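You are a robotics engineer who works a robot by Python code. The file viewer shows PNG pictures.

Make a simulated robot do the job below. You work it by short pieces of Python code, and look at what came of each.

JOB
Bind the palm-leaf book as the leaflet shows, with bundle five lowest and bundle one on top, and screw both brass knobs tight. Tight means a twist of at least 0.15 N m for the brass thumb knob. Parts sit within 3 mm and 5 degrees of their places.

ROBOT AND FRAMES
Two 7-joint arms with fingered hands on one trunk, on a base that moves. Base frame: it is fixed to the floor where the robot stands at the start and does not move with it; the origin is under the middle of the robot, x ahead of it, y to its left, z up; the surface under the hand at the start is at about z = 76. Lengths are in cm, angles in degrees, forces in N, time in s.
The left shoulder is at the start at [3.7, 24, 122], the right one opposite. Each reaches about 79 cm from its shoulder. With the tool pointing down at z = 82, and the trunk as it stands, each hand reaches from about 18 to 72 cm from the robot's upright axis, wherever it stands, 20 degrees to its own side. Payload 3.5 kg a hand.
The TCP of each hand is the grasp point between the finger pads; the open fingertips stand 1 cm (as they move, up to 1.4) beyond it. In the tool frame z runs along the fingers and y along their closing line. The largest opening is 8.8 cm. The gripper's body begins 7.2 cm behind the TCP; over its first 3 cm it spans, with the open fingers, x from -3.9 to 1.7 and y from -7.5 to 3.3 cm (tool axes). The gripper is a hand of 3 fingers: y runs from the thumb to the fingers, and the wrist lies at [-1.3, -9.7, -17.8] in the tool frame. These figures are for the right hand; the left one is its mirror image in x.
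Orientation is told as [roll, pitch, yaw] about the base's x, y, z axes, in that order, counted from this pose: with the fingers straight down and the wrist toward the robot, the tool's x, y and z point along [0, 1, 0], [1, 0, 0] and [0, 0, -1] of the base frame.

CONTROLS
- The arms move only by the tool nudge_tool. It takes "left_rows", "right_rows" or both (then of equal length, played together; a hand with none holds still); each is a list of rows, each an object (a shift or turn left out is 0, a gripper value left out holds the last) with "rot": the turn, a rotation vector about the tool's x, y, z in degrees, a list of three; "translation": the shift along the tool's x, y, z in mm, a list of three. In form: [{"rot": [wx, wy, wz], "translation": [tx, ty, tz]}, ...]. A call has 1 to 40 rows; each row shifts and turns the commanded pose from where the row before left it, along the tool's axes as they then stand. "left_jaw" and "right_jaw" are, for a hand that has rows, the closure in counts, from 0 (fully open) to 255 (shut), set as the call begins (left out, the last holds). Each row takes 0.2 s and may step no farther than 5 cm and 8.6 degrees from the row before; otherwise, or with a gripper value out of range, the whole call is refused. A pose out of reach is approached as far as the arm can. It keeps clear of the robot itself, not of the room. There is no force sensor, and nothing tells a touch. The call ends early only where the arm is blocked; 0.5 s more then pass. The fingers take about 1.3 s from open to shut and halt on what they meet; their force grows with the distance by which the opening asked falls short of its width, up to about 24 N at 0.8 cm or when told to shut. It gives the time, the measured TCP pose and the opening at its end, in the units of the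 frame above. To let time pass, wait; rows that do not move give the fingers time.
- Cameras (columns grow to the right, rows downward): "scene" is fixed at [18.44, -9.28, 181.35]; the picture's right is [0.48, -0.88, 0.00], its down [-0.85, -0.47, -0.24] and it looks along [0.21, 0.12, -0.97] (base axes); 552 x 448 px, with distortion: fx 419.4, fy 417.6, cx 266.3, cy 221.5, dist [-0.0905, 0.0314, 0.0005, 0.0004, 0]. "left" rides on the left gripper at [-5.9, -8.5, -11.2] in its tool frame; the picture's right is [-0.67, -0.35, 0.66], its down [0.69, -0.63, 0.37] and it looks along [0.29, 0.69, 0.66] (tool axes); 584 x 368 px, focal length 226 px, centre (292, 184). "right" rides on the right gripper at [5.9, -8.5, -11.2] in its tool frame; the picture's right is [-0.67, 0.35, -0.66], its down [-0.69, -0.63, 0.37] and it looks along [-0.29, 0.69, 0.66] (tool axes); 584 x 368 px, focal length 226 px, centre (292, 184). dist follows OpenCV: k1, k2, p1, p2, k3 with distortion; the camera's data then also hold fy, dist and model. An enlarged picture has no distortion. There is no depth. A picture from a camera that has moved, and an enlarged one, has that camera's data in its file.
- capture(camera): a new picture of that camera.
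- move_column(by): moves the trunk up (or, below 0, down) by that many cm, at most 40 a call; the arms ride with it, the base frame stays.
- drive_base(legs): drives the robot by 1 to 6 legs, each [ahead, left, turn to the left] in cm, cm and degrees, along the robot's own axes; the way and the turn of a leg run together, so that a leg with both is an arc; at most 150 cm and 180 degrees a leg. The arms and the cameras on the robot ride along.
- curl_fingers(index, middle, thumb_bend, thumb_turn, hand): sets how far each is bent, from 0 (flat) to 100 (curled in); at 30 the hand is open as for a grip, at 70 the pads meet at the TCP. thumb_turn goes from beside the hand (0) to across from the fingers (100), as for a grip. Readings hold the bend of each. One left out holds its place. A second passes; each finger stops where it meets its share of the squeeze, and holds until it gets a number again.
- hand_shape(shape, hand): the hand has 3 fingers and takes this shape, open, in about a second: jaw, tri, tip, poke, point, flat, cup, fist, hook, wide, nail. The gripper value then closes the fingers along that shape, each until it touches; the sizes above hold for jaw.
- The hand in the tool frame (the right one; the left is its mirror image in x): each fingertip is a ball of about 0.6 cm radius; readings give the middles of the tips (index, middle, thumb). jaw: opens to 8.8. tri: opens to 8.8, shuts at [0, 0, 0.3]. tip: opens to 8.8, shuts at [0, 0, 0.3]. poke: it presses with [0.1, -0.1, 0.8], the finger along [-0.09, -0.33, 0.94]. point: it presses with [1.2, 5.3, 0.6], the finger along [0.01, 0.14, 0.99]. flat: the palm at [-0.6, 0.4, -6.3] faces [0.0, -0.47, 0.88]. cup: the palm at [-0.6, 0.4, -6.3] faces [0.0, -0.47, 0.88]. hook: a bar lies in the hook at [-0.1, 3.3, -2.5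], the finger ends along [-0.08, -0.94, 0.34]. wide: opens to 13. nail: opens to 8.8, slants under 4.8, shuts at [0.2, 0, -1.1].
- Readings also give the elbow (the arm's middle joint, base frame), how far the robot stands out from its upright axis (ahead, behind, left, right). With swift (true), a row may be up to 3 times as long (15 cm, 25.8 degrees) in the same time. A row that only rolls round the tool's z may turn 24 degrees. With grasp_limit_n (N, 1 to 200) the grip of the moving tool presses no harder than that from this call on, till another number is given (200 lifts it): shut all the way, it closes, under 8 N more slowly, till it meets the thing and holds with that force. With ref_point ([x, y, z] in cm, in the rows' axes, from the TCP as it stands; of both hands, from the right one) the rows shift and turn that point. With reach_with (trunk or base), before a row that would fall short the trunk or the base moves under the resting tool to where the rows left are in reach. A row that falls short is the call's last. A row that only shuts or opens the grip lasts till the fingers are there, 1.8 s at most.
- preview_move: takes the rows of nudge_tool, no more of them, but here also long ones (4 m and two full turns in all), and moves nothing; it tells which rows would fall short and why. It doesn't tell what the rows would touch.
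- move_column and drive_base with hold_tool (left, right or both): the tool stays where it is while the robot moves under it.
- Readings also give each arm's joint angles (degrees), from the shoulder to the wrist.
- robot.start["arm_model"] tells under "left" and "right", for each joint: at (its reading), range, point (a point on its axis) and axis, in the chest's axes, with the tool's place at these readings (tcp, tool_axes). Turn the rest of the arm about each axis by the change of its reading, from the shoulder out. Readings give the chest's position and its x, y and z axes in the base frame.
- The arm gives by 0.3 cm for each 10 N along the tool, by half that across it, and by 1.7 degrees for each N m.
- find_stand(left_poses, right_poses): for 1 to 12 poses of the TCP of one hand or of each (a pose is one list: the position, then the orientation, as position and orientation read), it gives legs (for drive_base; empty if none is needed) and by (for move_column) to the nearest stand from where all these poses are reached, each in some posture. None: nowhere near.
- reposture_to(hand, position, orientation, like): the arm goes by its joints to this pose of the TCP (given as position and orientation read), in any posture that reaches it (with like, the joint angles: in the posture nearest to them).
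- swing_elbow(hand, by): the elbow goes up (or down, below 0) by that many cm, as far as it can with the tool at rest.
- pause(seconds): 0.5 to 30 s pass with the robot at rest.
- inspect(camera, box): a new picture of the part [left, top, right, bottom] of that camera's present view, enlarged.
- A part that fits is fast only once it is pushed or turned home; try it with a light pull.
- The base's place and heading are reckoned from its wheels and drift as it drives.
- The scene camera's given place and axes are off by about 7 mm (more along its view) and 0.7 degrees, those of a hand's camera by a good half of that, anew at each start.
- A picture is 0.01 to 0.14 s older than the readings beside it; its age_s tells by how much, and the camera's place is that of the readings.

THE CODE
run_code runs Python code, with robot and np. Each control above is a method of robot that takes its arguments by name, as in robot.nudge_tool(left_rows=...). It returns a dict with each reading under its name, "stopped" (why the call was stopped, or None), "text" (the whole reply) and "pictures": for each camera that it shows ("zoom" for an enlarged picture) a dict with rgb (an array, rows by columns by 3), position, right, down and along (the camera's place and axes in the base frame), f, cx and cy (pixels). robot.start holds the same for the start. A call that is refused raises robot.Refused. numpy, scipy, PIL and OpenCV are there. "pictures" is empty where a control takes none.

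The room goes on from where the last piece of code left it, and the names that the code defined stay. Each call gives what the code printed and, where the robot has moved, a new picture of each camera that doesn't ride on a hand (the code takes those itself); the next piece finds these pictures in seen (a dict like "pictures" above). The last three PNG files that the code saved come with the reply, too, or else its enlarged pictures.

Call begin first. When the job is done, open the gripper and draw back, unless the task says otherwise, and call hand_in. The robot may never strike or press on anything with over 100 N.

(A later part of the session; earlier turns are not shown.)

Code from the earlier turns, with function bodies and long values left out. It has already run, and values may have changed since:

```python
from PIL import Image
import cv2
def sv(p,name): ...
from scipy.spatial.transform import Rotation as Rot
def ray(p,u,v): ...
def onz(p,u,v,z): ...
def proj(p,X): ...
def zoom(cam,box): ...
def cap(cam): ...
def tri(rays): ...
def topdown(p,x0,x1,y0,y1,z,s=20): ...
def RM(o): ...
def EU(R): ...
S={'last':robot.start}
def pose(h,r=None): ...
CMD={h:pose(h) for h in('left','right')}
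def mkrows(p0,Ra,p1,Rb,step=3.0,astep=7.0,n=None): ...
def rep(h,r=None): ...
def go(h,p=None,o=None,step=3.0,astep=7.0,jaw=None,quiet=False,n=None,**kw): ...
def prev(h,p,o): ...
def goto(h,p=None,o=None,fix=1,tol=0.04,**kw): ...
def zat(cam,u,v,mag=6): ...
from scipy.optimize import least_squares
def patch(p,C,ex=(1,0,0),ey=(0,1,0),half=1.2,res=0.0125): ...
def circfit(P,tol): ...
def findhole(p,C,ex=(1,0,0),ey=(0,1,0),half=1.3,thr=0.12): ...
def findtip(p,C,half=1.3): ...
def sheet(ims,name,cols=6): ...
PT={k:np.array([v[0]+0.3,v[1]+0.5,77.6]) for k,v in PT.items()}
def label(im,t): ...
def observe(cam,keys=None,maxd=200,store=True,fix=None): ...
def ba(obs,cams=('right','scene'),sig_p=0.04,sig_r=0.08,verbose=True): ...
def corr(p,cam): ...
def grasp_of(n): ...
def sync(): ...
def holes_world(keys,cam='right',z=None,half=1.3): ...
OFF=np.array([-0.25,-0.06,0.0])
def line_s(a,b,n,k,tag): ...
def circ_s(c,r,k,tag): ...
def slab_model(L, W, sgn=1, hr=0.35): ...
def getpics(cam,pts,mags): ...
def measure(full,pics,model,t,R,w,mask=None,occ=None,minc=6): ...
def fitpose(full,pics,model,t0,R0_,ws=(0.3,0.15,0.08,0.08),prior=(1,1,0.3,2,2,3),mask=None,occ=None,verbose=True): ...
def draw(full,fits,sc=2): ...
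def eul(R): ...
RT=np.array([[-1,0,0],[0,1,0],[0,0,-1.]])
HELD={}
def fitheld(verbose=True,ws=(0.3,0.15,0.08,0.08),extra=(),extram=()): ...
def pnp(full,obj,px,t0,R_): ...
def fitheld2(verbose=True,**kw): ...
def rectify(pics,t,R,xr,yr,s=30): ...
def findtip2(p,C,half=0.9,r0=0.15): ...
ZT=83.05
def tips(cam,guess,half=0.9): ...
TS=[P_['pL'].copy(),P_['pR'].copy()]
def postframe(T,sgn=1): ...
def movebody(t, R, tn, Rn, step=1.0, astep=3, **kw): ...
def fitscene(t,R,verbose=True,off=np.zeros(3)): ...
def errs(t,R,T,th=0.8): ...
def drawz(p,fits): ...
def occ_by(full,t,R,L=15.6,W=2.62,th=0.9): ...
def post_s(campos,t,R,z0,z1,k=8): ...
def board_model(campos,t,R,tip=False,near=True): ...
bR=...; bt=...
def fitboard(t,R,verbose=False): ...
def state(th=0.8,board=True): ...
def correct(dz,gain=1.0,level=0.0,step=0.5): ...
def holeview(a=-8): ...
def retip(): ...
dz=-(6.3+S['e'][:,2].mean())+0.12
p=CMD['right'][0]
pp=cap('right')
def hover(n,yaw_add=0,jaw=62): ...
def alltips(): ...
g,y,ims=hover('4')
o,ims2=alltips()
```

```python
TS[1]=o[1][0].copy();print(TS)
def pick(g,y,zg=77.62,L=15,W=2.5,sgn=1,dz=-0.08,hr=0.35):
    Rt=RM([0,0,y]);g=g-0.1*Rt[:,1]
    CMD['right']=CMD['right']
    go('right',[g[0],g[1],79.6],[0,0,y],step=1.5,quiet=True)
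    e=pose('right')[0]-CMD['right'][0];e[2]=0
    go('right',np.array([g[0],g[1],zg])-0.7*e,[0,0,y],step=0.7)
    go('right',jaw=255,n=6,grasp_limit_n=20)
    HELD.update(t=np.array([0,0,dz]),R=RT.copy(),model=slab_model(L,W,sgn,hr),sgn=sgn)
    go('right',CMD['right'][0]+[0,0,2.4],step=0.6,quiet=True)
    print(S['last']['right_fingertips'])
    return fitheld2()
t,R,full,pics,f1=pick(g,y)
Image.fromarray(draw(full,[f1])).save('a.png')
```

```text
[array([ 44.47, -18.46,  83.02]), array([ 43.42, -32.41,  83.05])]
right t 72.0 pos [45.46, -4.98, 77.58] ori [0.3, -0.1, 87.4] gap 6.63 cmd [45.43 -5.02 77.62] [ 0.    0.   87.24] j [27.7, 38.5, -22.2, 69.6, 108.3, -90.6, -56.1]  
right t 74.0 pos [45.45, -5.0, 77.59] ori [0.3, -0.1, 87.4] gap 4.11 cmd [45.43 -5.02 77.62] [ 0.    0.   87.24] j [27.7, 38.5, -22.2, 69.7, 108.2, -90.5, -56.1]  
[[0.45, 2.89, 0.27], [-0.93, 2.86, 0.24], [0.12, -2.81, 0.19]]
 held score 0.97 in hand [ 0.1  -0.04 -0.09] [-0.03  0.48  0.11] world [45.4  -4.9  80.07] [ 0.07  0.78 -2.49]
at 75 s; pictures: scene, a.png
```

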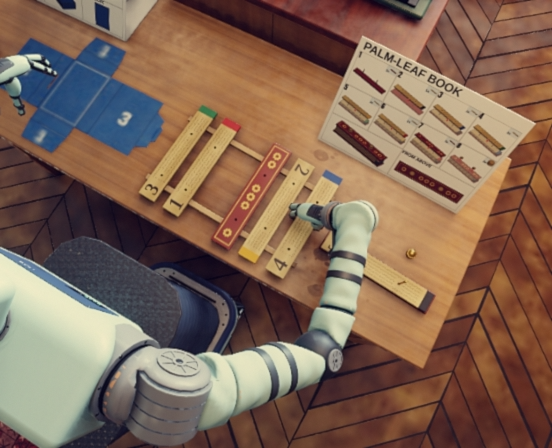

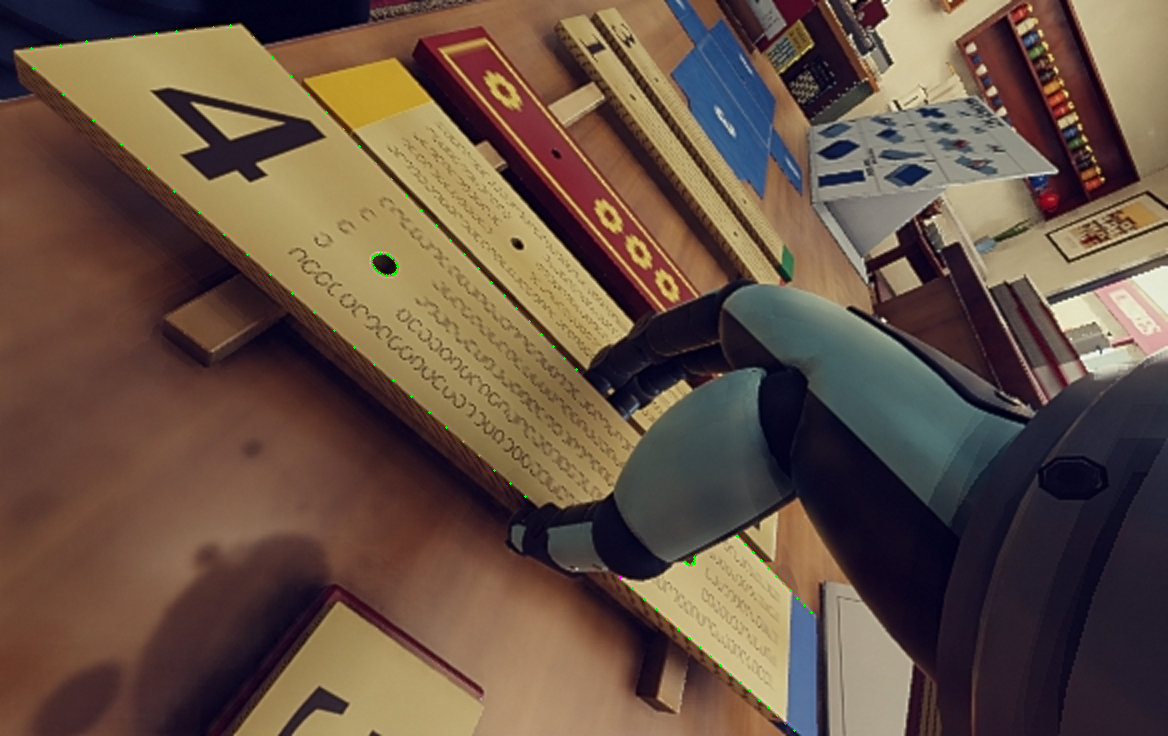

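```python
def updtips(minq=0.17):
    o,ims=tips('scene',TS,half=0.7)
    for i in(0,1):
        if o[i][1]>minq: print('tip',i,'moved',(o[i][0]-TS[i])[:2],o[i][1]);TS[i]=o[i][0].copy()
    print('spacing',np.linalg.norm((TS[0]-TS[1])[:2]));return ims
def approach(th=0.8):
    cS,RS=postframe(TS,HELD['sgn'])
    if HELD.get('flip'): RS=RS@np.diag([-1,-1,1])
    t,R,full,pics,f1=fitheld2()
    movebody(t,R,np.r_[cS[:2],ZT+th+2.2],RS,step=1.2,astep=2,quiet=True)
    state(th,board=False);correct(-0.7,level=1);state(th,board=False)
    correct(-0.5,level=0.5);state(th,board=False)
    correct(0.45-S['e'][:,2].min(),gain=0.8);state(th,board=False)
p=CMD['right'][0];go('right',[p[0],p[1],89],step=2,quiet=True)
go('right',[48,-27,89],[0,0,-4.4],step=1.5,astep=4)
ims=updtips()
approach()
sheet(holeview()+ims,'a.png')
```

```text
right t 82.2 pos [47.98, -26.99, 89.03] ori [-0.1, 0.1, -4.3] gap 4.11 cmd [ 48. -27.  89.] [ 0.   0.  -4.4] j [10.6, 57.7, -1.9, 89.6, 70.7, -68.0, 28.4]  
tip 0 moved [0. 0.] 0.246757373213768
spacing 13.994108105621656
 held score 0.97 in hand [ 0.01  0.28 -0.04] [ 0.01  0.79 -0.88] world [ 48.26 -27.    89.07] [ -0.08   0.69 -95.19]
held 0.95 [-0.13  0.28 -0.07] [-0.05  0.71  0.81] tilt [-0.36  0.11] | scene(105) [-0.28  0.27  2.23] [0.19 0.24 2.2 ]
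  -> [43.58, -26.53, 85.24] [-0.5, 0.1, -5.1] 4.09 [[0.45, 2.89, 0.27], [-0.93, 2.86, 0.24], [-0.1, -2.75, 0.19]] 
held 0.98 [ 0.18  0.15 -0.06] [-0.03  0.89  0.23] tilt [-0.13  0.39] | scene(108) [0.07 0.06 1.5 ] [-0.03  0.06  1.41]
  -> [43.57, -26.5, 84.66] [-1.0, -0.1, -5.1] 4.09 [[0.45, 2.89, 0.27], [-0.93, 2.86, 0.24], [-0.1, -2.75, 0.19]] 
held 0.97 [-0.05  0.08 -0.2 ] [0.05 0.93 0.3 ] tilt [ 0.14 -0.07] | scene(104) [ 0.04 -0.02  1.  ] [-0.11 -0.01  1.02]
  -> [43.68, -26.66, 84.21] [-1.1, -0.1, -4.6] 4.09 [[0.45, 2.89, 0.27], [-0.93, 2.86, 0.24], [-0.05, -2.85, 0.27]] 
held 0.99 [ 0.05  0.35 -0.08] [0.02 1.03 0.28] tilt [ 0.11 -0.07] | scene(103) [ 0.03 -0.06  0.43] [ 0.01 -0.06  0.45]
at 86 s; pictures: scene, a.png
```

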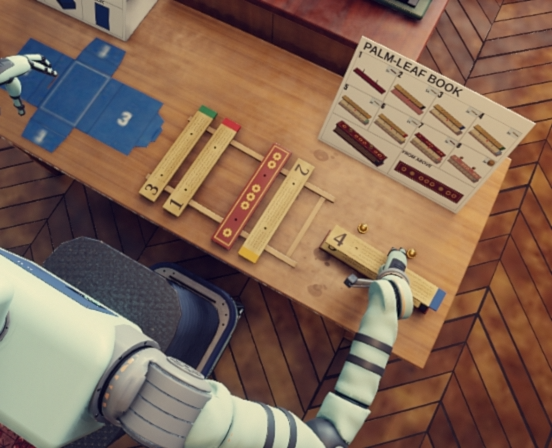

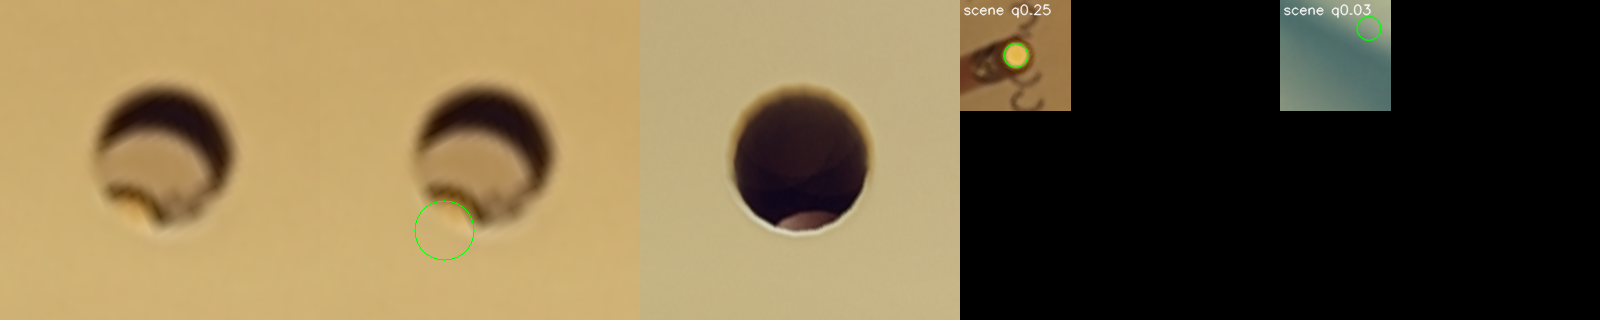

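```python
def enter(th=0.8):
    p0=eul(RT.T@HELD['R'])
    for dz,gn in((-0.3,1.0),(-0.4,0.8),(-0.5,0.8)):
        correct(dz,gain=gn,step=0.2);state(th,board=False)
        d=eul(RT.T@HELD['R'])-p0
        if np.abs(d[:2]).max()>1.5 or HELD['score']<0.7: print('TILT',d);return False
    return True
def slide(zfinal,th=0.8,last=0.25):
    # zfinal: height of the slab's bottom below the tips at rest
    for i in range(7):
        rem=zfinal+S['e'][:,2].mean()-last
        if rem<0.12:break
        correct(-min(rem,1.3),gain=0.8,level=0.4,step=0.35);retip();state(th,board=False)
        if np.abs(eul(S['R'])[:2]).max()>4 or HELD['score']<0.6: print('TILT');return False
        if rem<=1.3:break
    return True
ok=enter();v=holeview()
if ok: ok=slide(6.3-0.8)
print(ok);sheet(v,'a.png');Image.fromarray(draw(S['full'],[S['f1']])).save('b.png')
```

```text
-> [43.68, -26.42, 83.86] [-1.1, -0.1, -4.6] 4.09 [[0.45, 2.89, 0.27], [-0.93, 2.86, 0.24], [0.21, -2.74, 0.3]] 
held 1.00 [ 0.04  0.07 -0.08] [ 0.05  1.32 -1.96] tilt [0.19 0.22] | scene(109) [0.22 0.07 0.12] [-0.31  0.12  0.07]
  -> [43.59, -26.57, 83.45] [-0.7, -0.3, -2.8] 4.01 [[0.45, 2.89, 0.27], [-0.93, 2.86, 0.24], [0.03, -2.75, 0.2]] 
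held 0.97 [ 0.09  0.12 -0.1 ] [-0.43  1.4  -0.94] tilt [-0.12  0.71] | scene(103) [-0.09  0.01 -0.2 ] [ 0.02 -0.   -0.37]
  -> [43.8, -26.6, 83.03] [-0.7, -0.2, -2.8] 4.01 [[0.45, 2.89, 0.27], [-0.93, 2.86, 0.24], [0.03, -2.75, 0.2]] 
held 0.97 [ 0.14  0.14 -0.05] [-0.3   0.47 -0.72] tilt [-0.09 -0.23] | scene(92) [-0.01  0.49 -0.81] [ 0.18  0.47 -0.75]
  -> [43.63, -26.92, 81.58] [-0.8, 0.0, -3.4] 3.25 [[0.44, 2.3, 0.21], [-0.81, 1.84, 0.14], [0.03, -2.23, 0.19]] 
held 0.57 [-0.04  0.36  0.14] [-0.54  1.27 -0.24] tilt [-0.54  0.47] | scene(52) [ 0.09 -0.16 -2.34] [ 0.33 -0.18 -2.46]
TILT
False
at 90 s; pictures: scene, a.png, b.png
```

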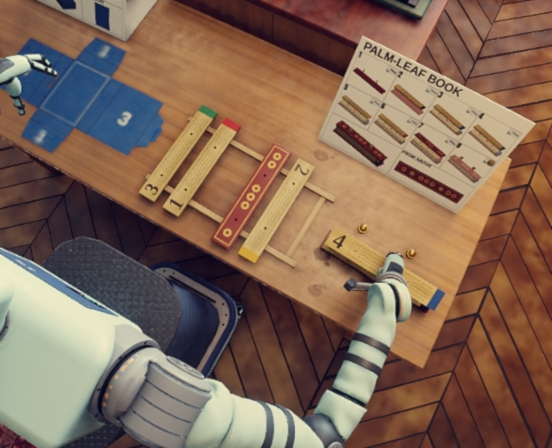

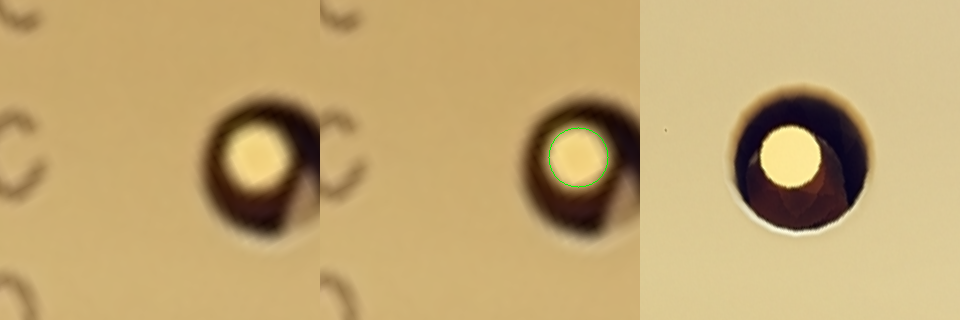

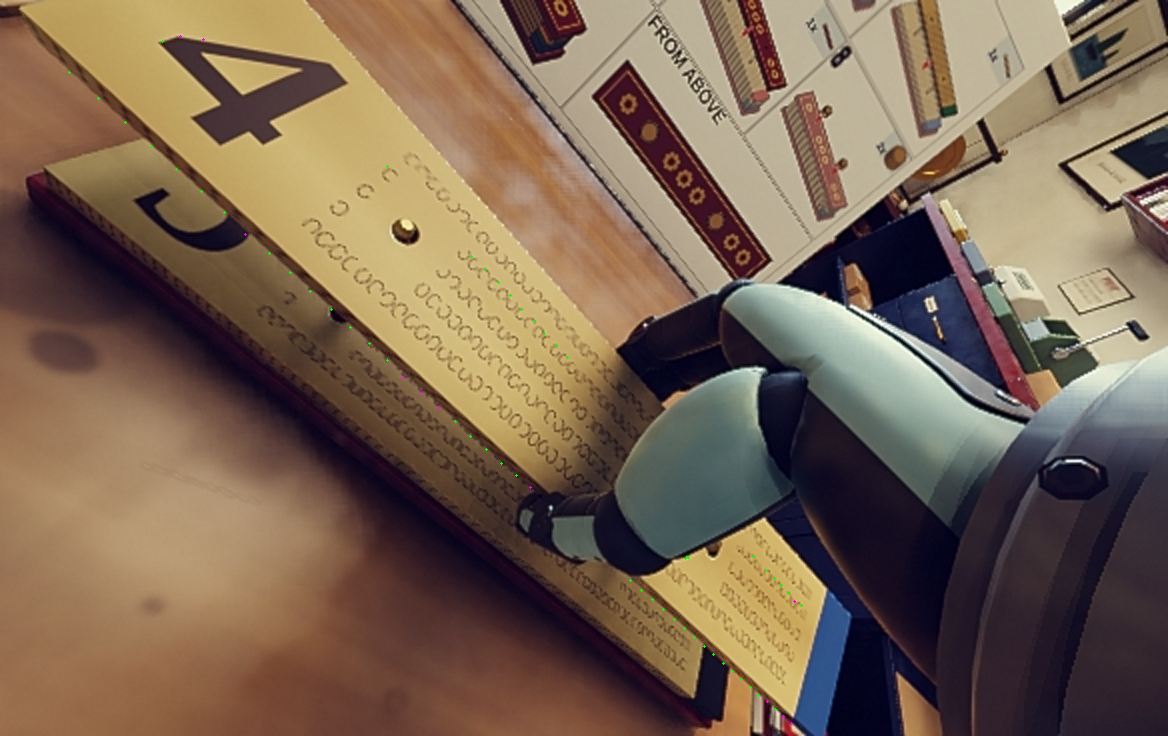

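```python
pm,Rm=pose('right')
full=corr(cap('right'),'right')
HELD['t']=np.array([0.3,0.3,-1.4]);HELD['R']=RT.copy()
t0=pm+Rm@HELD['t'];R=Rm@HELD['R']
obj=np.array([[-8,0,0],[6,0,0],[13,2.5,0],[13,-2.5,0],[15,2.5,0]]);px=np.array([[404,231],[712,548],[829,592],[797,717],[852,617]])/2
t,R,e=pnp(full,obj,px,t0,R);print(e,t,eul(R))
HELD['t']=Rm.T@(t-pm);HELD['R']=Rm.T@R
t,R,full,pics,f1=fitheld2()
Image.fromarray(draw(full,[f1])).save('a.png')
z1=zoom('right',[230,150,420,310]);z2=zoom('scene',[310,205,445,320]);z3=zat('right',202,116);z4=zat('right',356,274)
sheet([z1['rgb'],z2['rgb'],z3['rgb'],z4['rgb']],'b.png',2)
print(tips('scene',TS[:1])[0],TS)
```

```text
[ 0.05  0.18  0.38 -0.44  0.15 -0.59 -0.59  1.03 -0.01 -0.37] [ 43.69 -26.72  82.94] [ 15.05   0.56 -93.54]
 held score 0.95 in hand [ 0.14  0.05 -1.35] [15.18  1.53 -0.08] world [ 43.69 -26.76  82.93] [ 15.18   0.73 -93.48]
[(array([ 44.49, -18.62,  83.05]), 0.2440667599439621)] [array([ 44.58, -18.61,  83.05]), array([ 43.42, -32.56,  83.05])]
at 90 s; pictures: a.png, b.png
```

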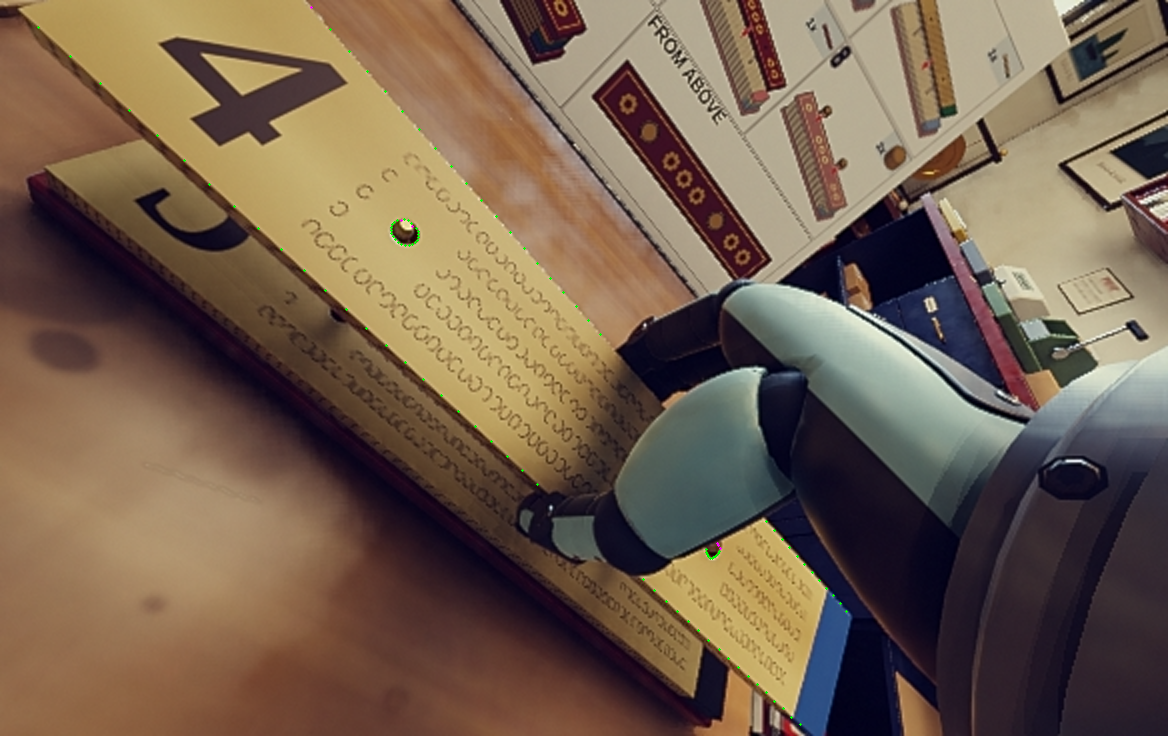

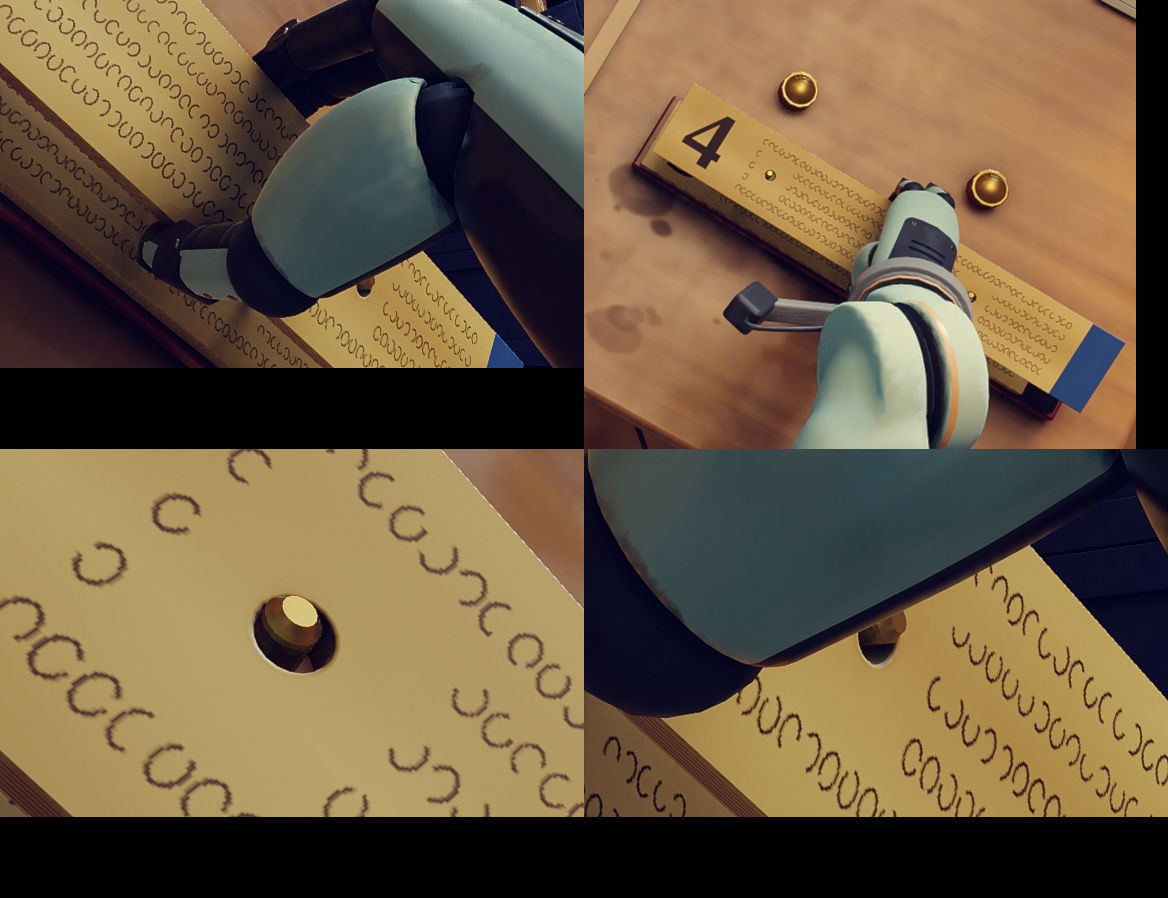

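```python
for j in(100,115,130,160,190,0):
    r=go('left',jaw=j,n=5,quiet=True);print(j,r['left_finger_gap'],r['left_fingertips'])
```

```text
100 5.75 [[-0.48, 3.32, 0.42], [0.95, 3.28, 0.27], [-0.03, -3.26, 0.3]]
115 5.09 [[-0.48, 2.94, 0.35], [0.86, 3.0, 0.31], [-0.02, -3.07, 0.3]]
130 4.3 [[-0.5, 2.74, 0.41], [0.86, 2.7, 0.25], [0.02, -2.79, 0.23]]
160 3.3 [[-0.47, 2.27, 0.33], [0.91, 2.18, 0.25], [0.0, -2.31, 0.25]]
190 2.26 [[-0.53, 1.72, 0.29], [0.92, 1.79, 0.31], [0.05, -1.7, 0.26]]
0 8.22 [[-0.5, 5.06, 0.21], [0.84, 4.89, 0.39], [-0.03, -4.96, 0.11]]
at 105 s; pictures: scene
```

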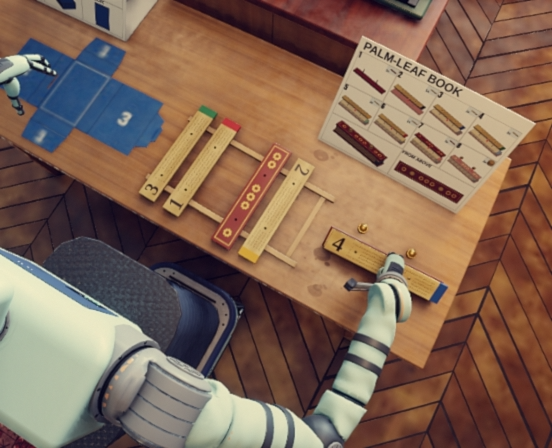

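```python
rep('right');print(S['last']['right_fingertips'])
z1=cap('right');z2=zoom('scene',[310,205,460,325])
sv(z2,'a.png');Image.fromarray(cv2.resize(z1['rgb'],None,fx=2,fy=2,interpolation=cv2.INTER_CUBIC)).save('b.png');sv(cap('left'),'c.png')
```

```text
right t 104.5 pos [43.7, -26.93, 81.61] ori [-0.7, -0.3, -3.7] gap 2.35 cmd [ 43.64 -27.13  81.73] [-0.9  -0.54 -3.77] j [1.1, 52.9, -2.3, 89.6, 62.6, -56.2, 22.2]  
[[0.53, 1.67, 0.22], [-0.95, 1.01, 0.03], [0.15, -1.72, 0.08]]
at 105 s; pictures: a.png, b.png, c.png
```

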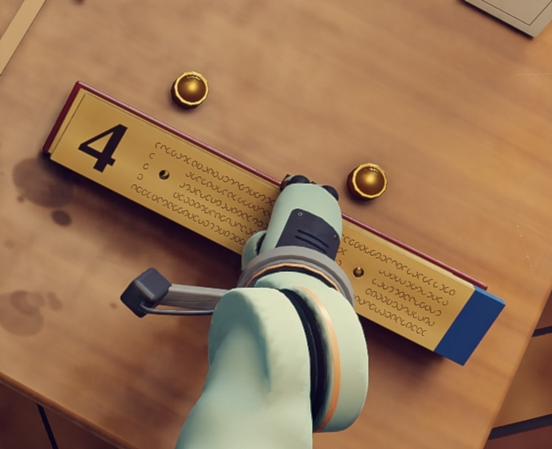

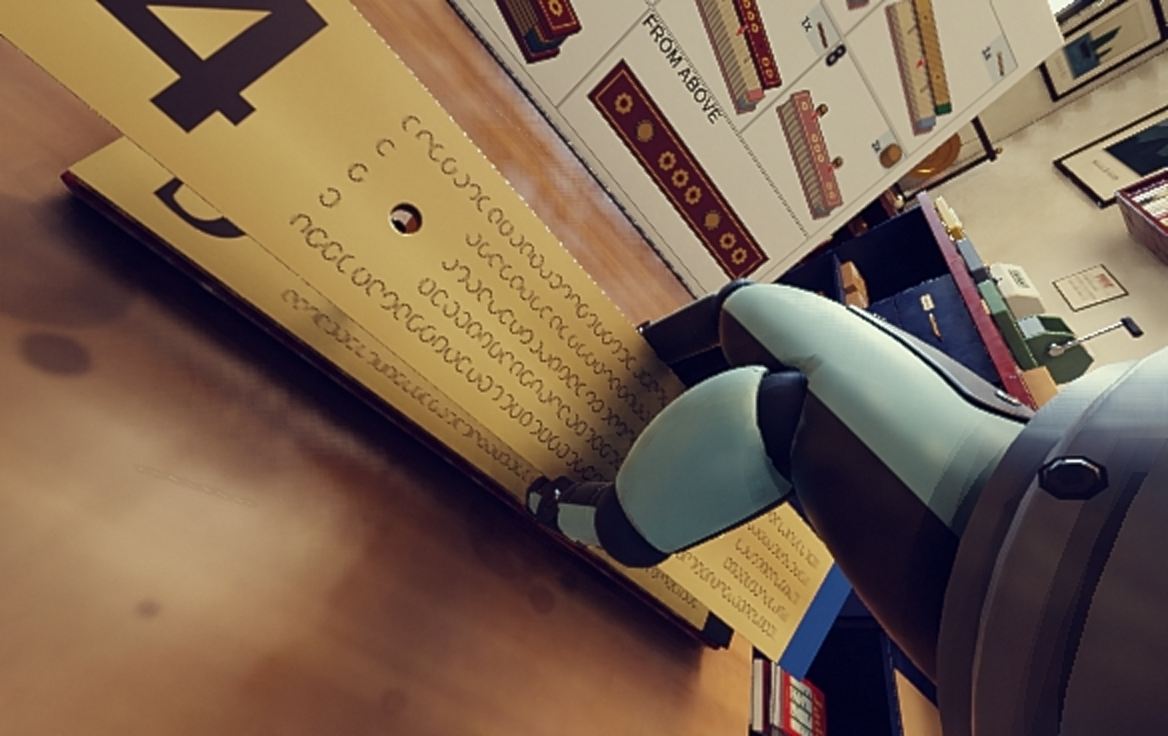

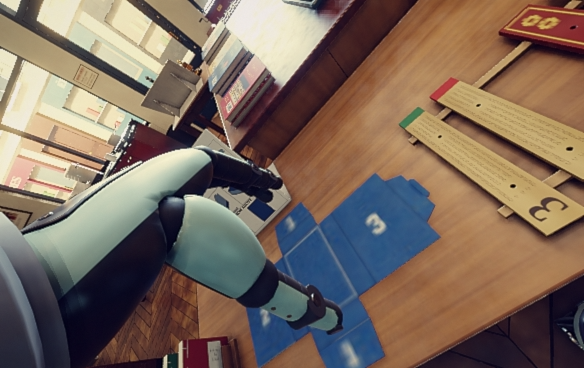

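```python
ims=[]
for j in(174,156):
    r=go('right',jaw=j,n=3,quiet=True);print(j,r['right_finger_gap'],r['right_fingertips'],r['right_position'])
    ims+=[cap('right')['rgb'],zoom('scene',[310,205,460,325])['rgb']]
sheet(ims,'a.png',2)
```

```text
174 2.98 [[0.53, 2.15, 0.27], [-0.98, 1.4, 0.06], [0.03, -2.06, 0.09]] [43.49, -26.9, 81.47]
156 3.5 [[0.47, 2.52, 0.31], [-0.92, 1.92, 0.27], [0.05, -2.29, 0.06]] [43.49, -26.91, 81.46]
at 108 s; pictures: scene, a.png
```

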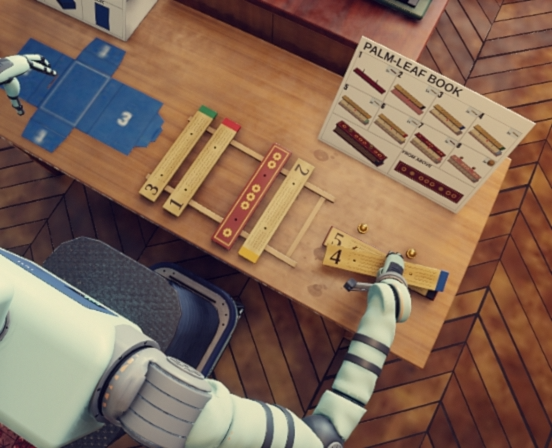

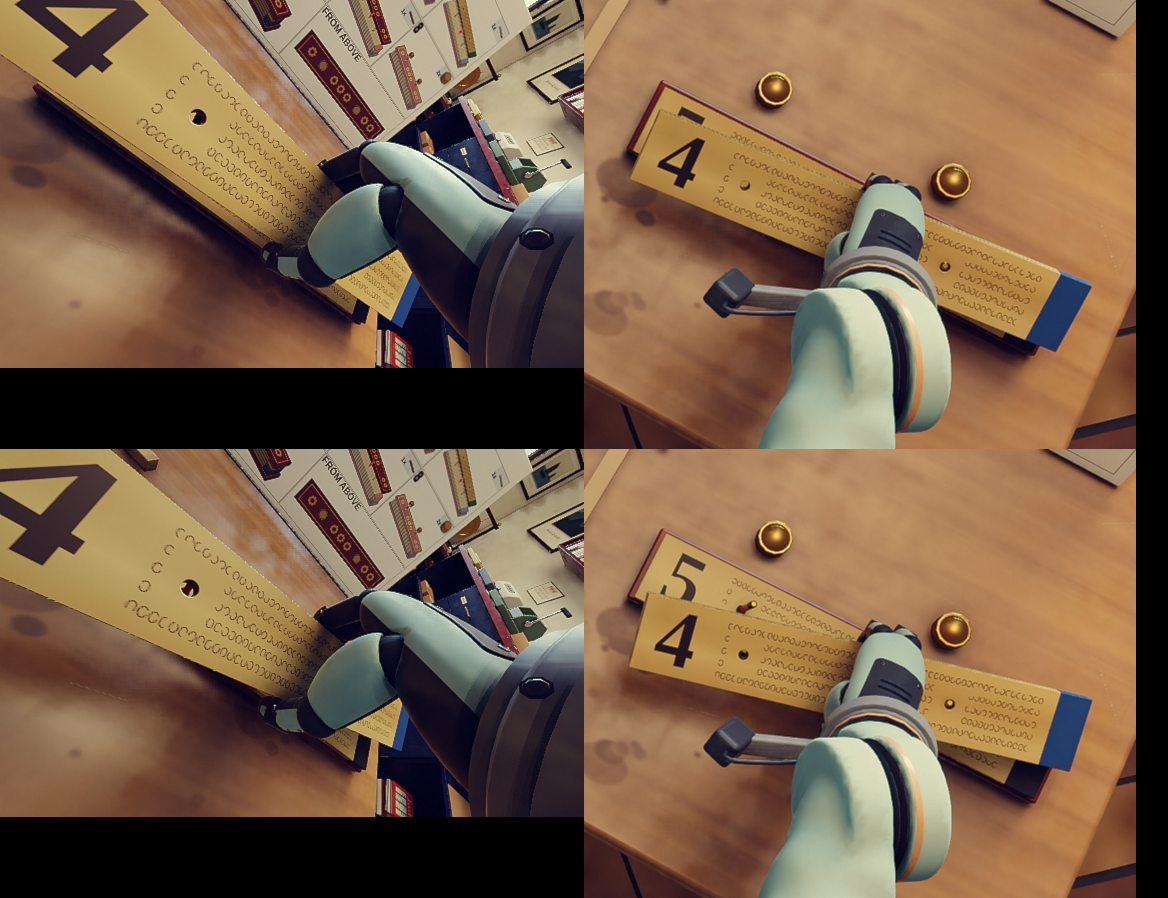

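```python
z1=cap('right');z2=zoom('scene',[315,215,455,310]);zz=zoom('right',[230,130,440,310])
sheet([z2['rgb'],zz['rgb']],'a.png');Image.fromarray(cv2.resize(z1['rgb'],None,fx=2,fy=2,interpolation=cv2.INTER_CUBIC)).save('b.png')
print(prev('left',[42,2,90],[0,0,-60]))
print(prev('left',[42,8,88],[0,0,-80]))
```

```text
left hand would fall short: row 5, 6, 7, 8, 9, 10, 11, 12, 13 (row 5: joint 1, 2 at its end (1 is at the shoulder); short by 3.2 cm and 3.0 degrees; another posture of the arm reaches the last pose; with reach_with the robot looks for a place from which the rows are in reach)
left fingertips at the last pose, as now bent (base frame): [[44.0, -2.7, 89.7], [45.2, -1.9, 89.6], [39.4, 6.2, 89.9]]
every row is in reach
left fingertips at the last pose, as now bent (base frame): [[42.3, 2.9, 87.8], [43.7, 3.2, 87.6], [41.1, 12.8, 87.9]]
at 108 s; pictures: scene, a.png, b.png
```

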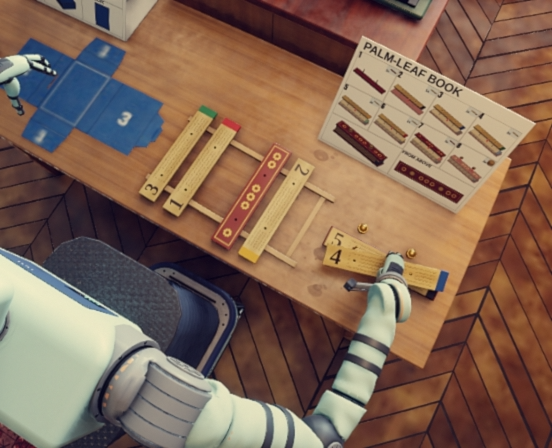

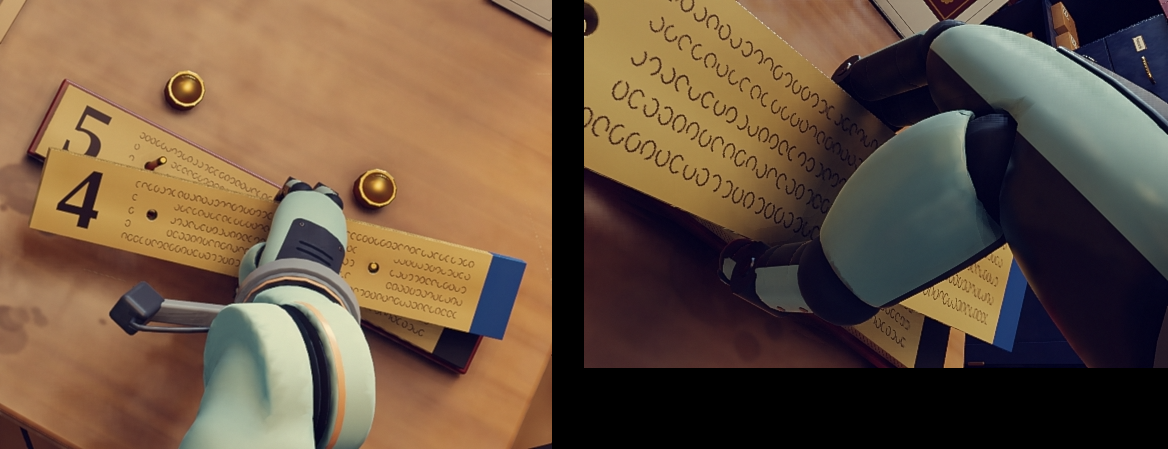

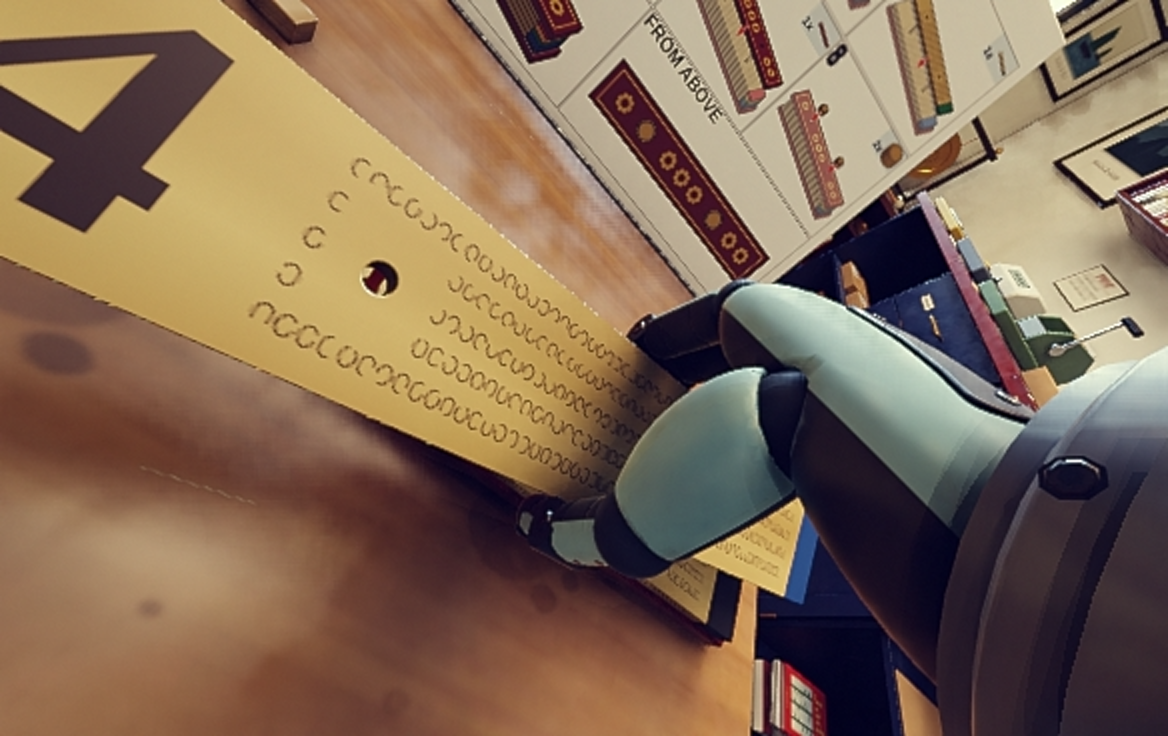

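```python
CMD['left']=pose('left')
go('left',[40,30,104],[0,0,-60],quiet=True)
print(prev('left',[42,6,89],[0,0,-80]))
go('left',[42,6,89],[0,0,-80])
pl=cap('left');sv(pl,'a.png')
u,v=proj(pl,[44,-24,80])[0];print(u,v)
z=zat('left',u,v,4);sv(z,'b.png')
pm,Rm=pose('right');full=corr(cap('right'),'right');z2=corr(zoom('scene',[315,215,455,310]),'scene')
Image.fromarray(cv2.resize(z2['rgb'],None,fx=2,fy=2,interpolation=cv2.INTER_CUBIC)).save('c.png')
```

```text
every row is in reach
left fingertips at the last pose, as now bent (base frame): [[42.3, 0.8, 89.0], [43.7, 1.1, 88.8], [41.1, 10.7, 89.1]]
left t 113.3 pos [41.95, 5.9, 89.13] ori [0.0, -0.1, -79.8] gap 8.22 cmd [42.  6. 89.] [  0.   0. -80.] j [55.6, 3.1, -52.0, 75.6, 73.9, -75.4, 6.0]  
282.18110879832864 103.72036528145257
at 113 s; pictures: scene, a.png, b.png, c.png
```

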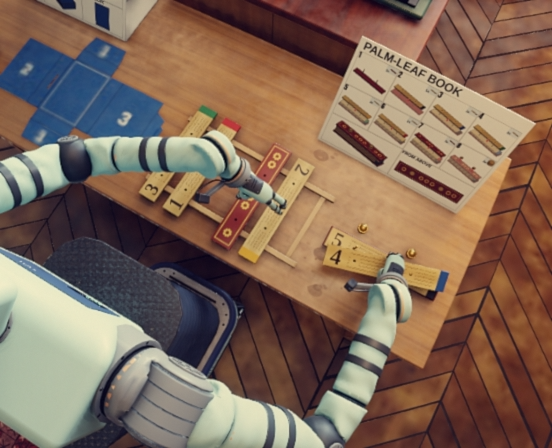

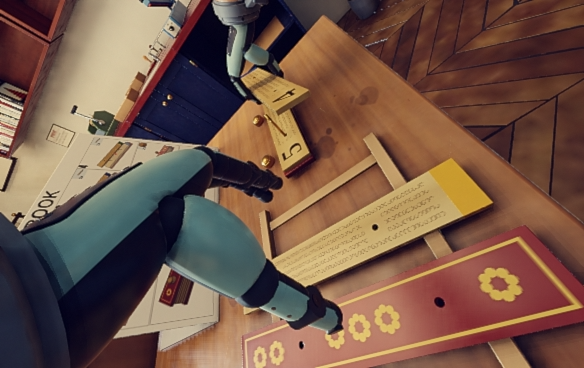

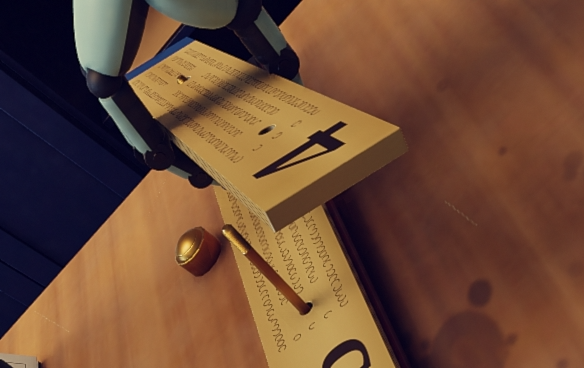

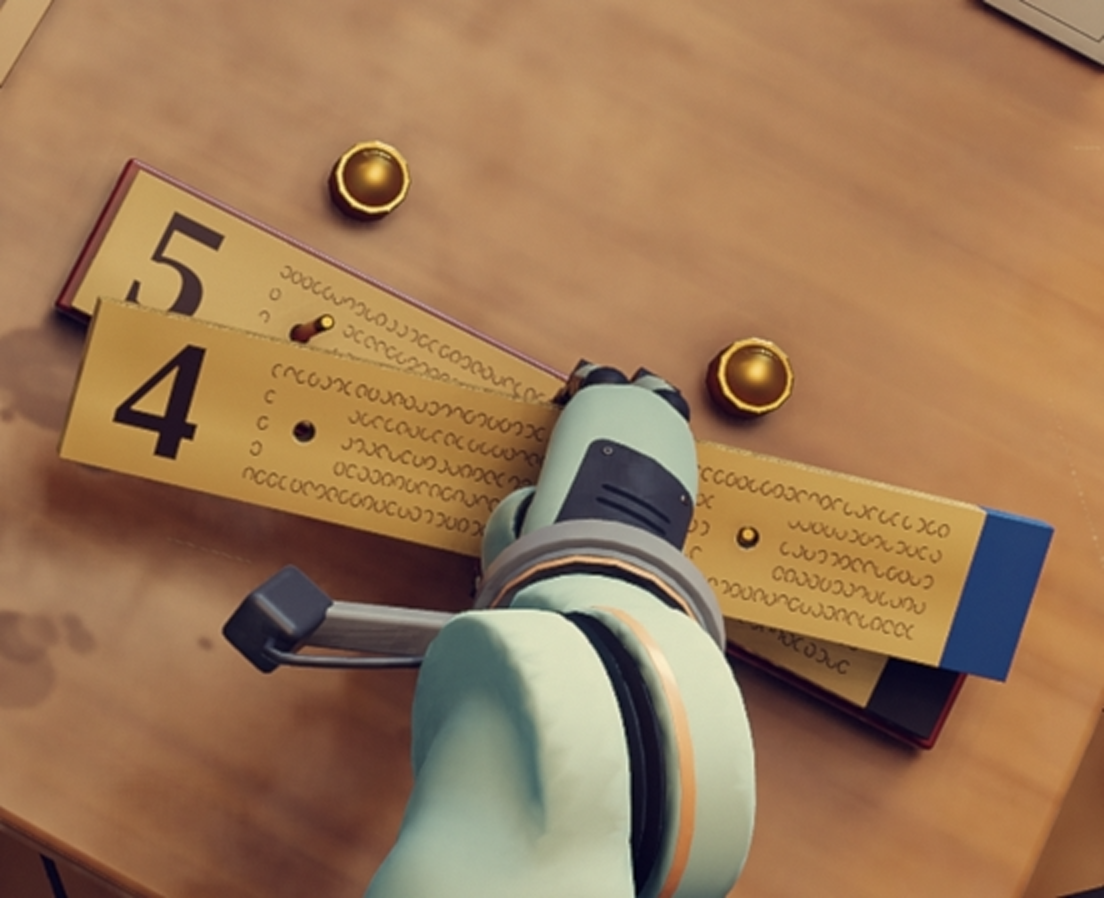

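```python
def pnpm(sets,t0,R_):
    def f(x):
        t=t0+x[:3];R=Rot.from_rotvec(np.radians(x[3:])).as_matrix()@R_
        return np.concatenate([((proj(p,t+np.array(o,float)@R.T)-np.array(px))/p['f']*np.linalg.norm(t-p['position'])).ravel() for p,o,px in sets])
    s=least_squares(f,np.zeros(6));x=s.x
    return t0+x[:3],Rot.from_rotvec(np.radians(x[3:])).as_matrix()@R_,s.fun
t4,R4,e=pnpm([(z2,[[-15,2.5,0],[-15,-2.5,0],[15,2.5,0],[15,-2.5,0],[-8,0,0],[6,0,0]],np.array([(101,298),(60,457),(1053,526),(1006,682),(304,431),(748,537)])/2),(full,[[-8,0,0],[15,-2.5,0],[13,-2.5,0]],np.array([(379,278),(803,603),(785,598)])/2)],t,R)
print(t4,eul(R4),e);print('in hand',Rm.T@(t4-pm),eul(RT.T@Rm.T@R4))
tb,Rb,e=pnpm([(z2,[[-15.5,2.7,0],[-15.5,-2.7,0],[15.5,-2.7,0],[-8,0,6.3],[-8,0,0.8],[6,0,6.3]],np.array([(133,158),(55,306),(931,749),(326,322),(301,333),(749,536)])/2),(full,[[15.5,-2.7,0]],np.array([(726,642)])/2)],bt,bR)
print(tb,eul(Rb),e);print('tipR in 4',R4.T@(tb+Rb@np.array([6,0,6.3])-t4))
print(S['last']['right_fingertips'],S['last']['right_finger_gap'])
```

```text
[ 43.92 -27.07  83.46] [ 19.23   5.83 -73.82] [ 0.04 -0.    0.02  0.01 -0.01  0.02  0.04  0.02  0.03  0.01 -0.    0.01 -0.06 -0.03 -0.01  0.01  0.   -0.07]
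in hand [ 0.06  0.33 -2.  ] [19.15  6.5  19.87]
[ 46.3  -26.64  77.23] [  8.48  -0.15 -88.96] [-0.15 -0.01  0.   -0.09  0.14 -0.01  0.02  0.05  0.05  0.   -0.01 -0.03 -0.08  0.1 ]
tipR in 4 [5.75 0.15 0.58]
[[0.45, 2.24, 0.28], [-1.0, 1.84, 0.18], [0.05, -2.33, 0.26]] 3.3
at 113 s; pictures: none, as the robot has not moved
```

```python
HELD['t']=Rm.T@(t4-pm);HELD['R']=Rm.T@R4
t,R,full,pics,f1=fitheld2()
def views(name='a.png',extra=[]):
    pl=cap('left');u,v=proj(pl,[44,-24,81])[0]
    ims=[zat('left',u,v,4)['rgb'],zoom('scene',[315,215,455,310])['rgb'],cap('right')['rgb']]
    return ims
def about(pivot,rotvec_deg,shift,step=0.3,astep=1.2):
    D=Rot.from_rotvec(np.radians(rotvec_deg)).as_matrix()
    return movebody(pivot,np.eye(3),pivot+np.array(shift),D,step=step,astep=astep)
hb=t+R@np.array([6,0,-0.4])
about(hb,-7*R[:,0],[0.35,0,-0.12])
t,R,full,pics,f1=fitheld2();v1=views()
sheet(v1,'a.png')
```

```text
held score 0.77 in hand [ 0.06  0.17 -2.2 ] [22.04  6.65 19.89] world [ 43.75 -27.06  83.66] [ 22.12   5.98 -73.8 ]
right t 115.7 pos [43.65, -27.07, 81.57] ori [-3.3, 6.3, -2.9] gap 3.3 cmd [ 43.78 -27.2   81.66] [-3.24  6.02 -3.15] j [5.5, 54.8, -5.7, 88.3, 65.2, -65.2, 25.8]  
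 held score 0.75 in hand [-0.15  0.27 -2.15] [25.58  7.76 20.77] world [ 44.16 -27.13  83.68] [ 18.47   6.86 -72.85]
at 116 s; pictures: scene, a.png
```

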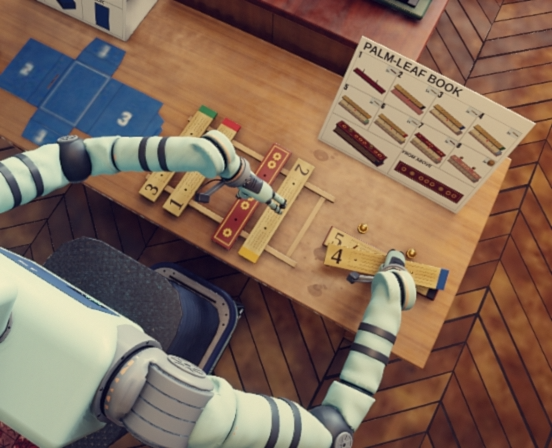

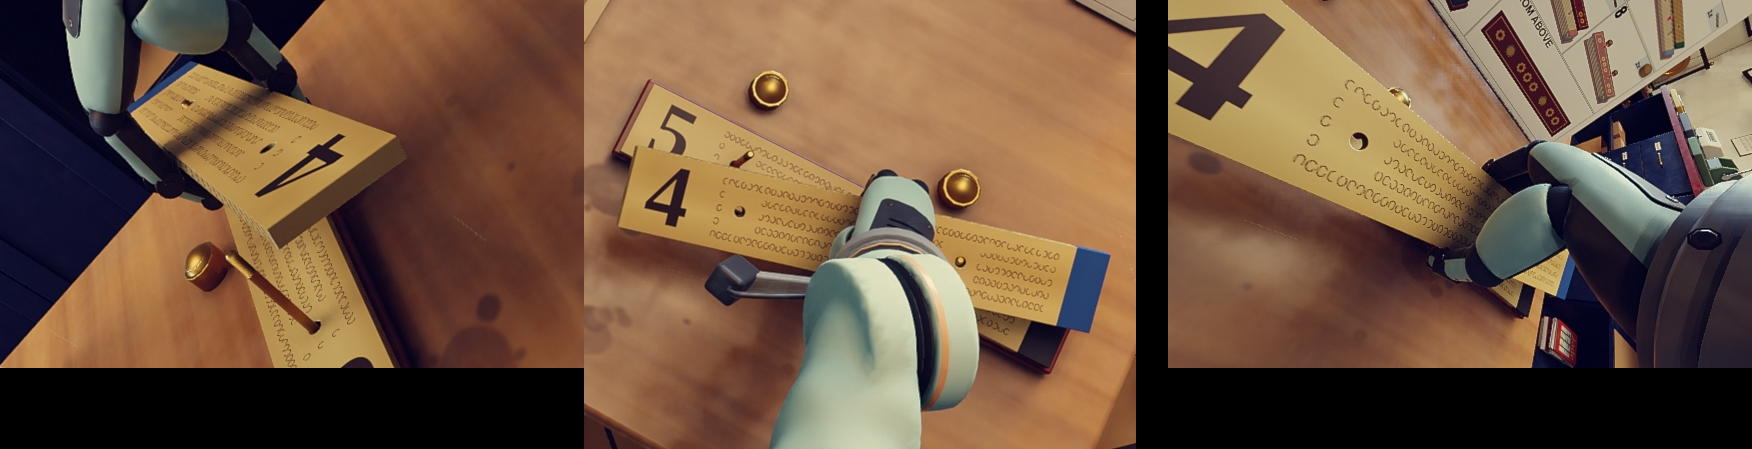

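```python
hb=t+R@np.array([6,0,-0.4])
about(hb,-7*R[:,0],[0.35,0,-0.15])
t,R,full,pics,f1=fitheld2();v1=views()
sheet(v1,'a.png');Image.fromarray(draw(full,[f1])).save('b.png')
```

```text
right t 117.4 pos [43.74, -27.07, 81.53] ori [-5.7, 12.6, -2.5] gap 3.29 cmd [ 43.93 -27.27  81.6 ] [-5.66 12.55 -2.7 ] j [10.7, 55.4, -9.5, 85.2, 67.5, -73.1, 27.9]  
 held score 0.73 in hand [-0.25  0.37 -2.06] [26.85  6.9  20.83] world [ 44.55 -27.15  83.48] [ 12.99   5.95 -72.6 ]
at 117 s; pictures: scene, a.png, b.png
```

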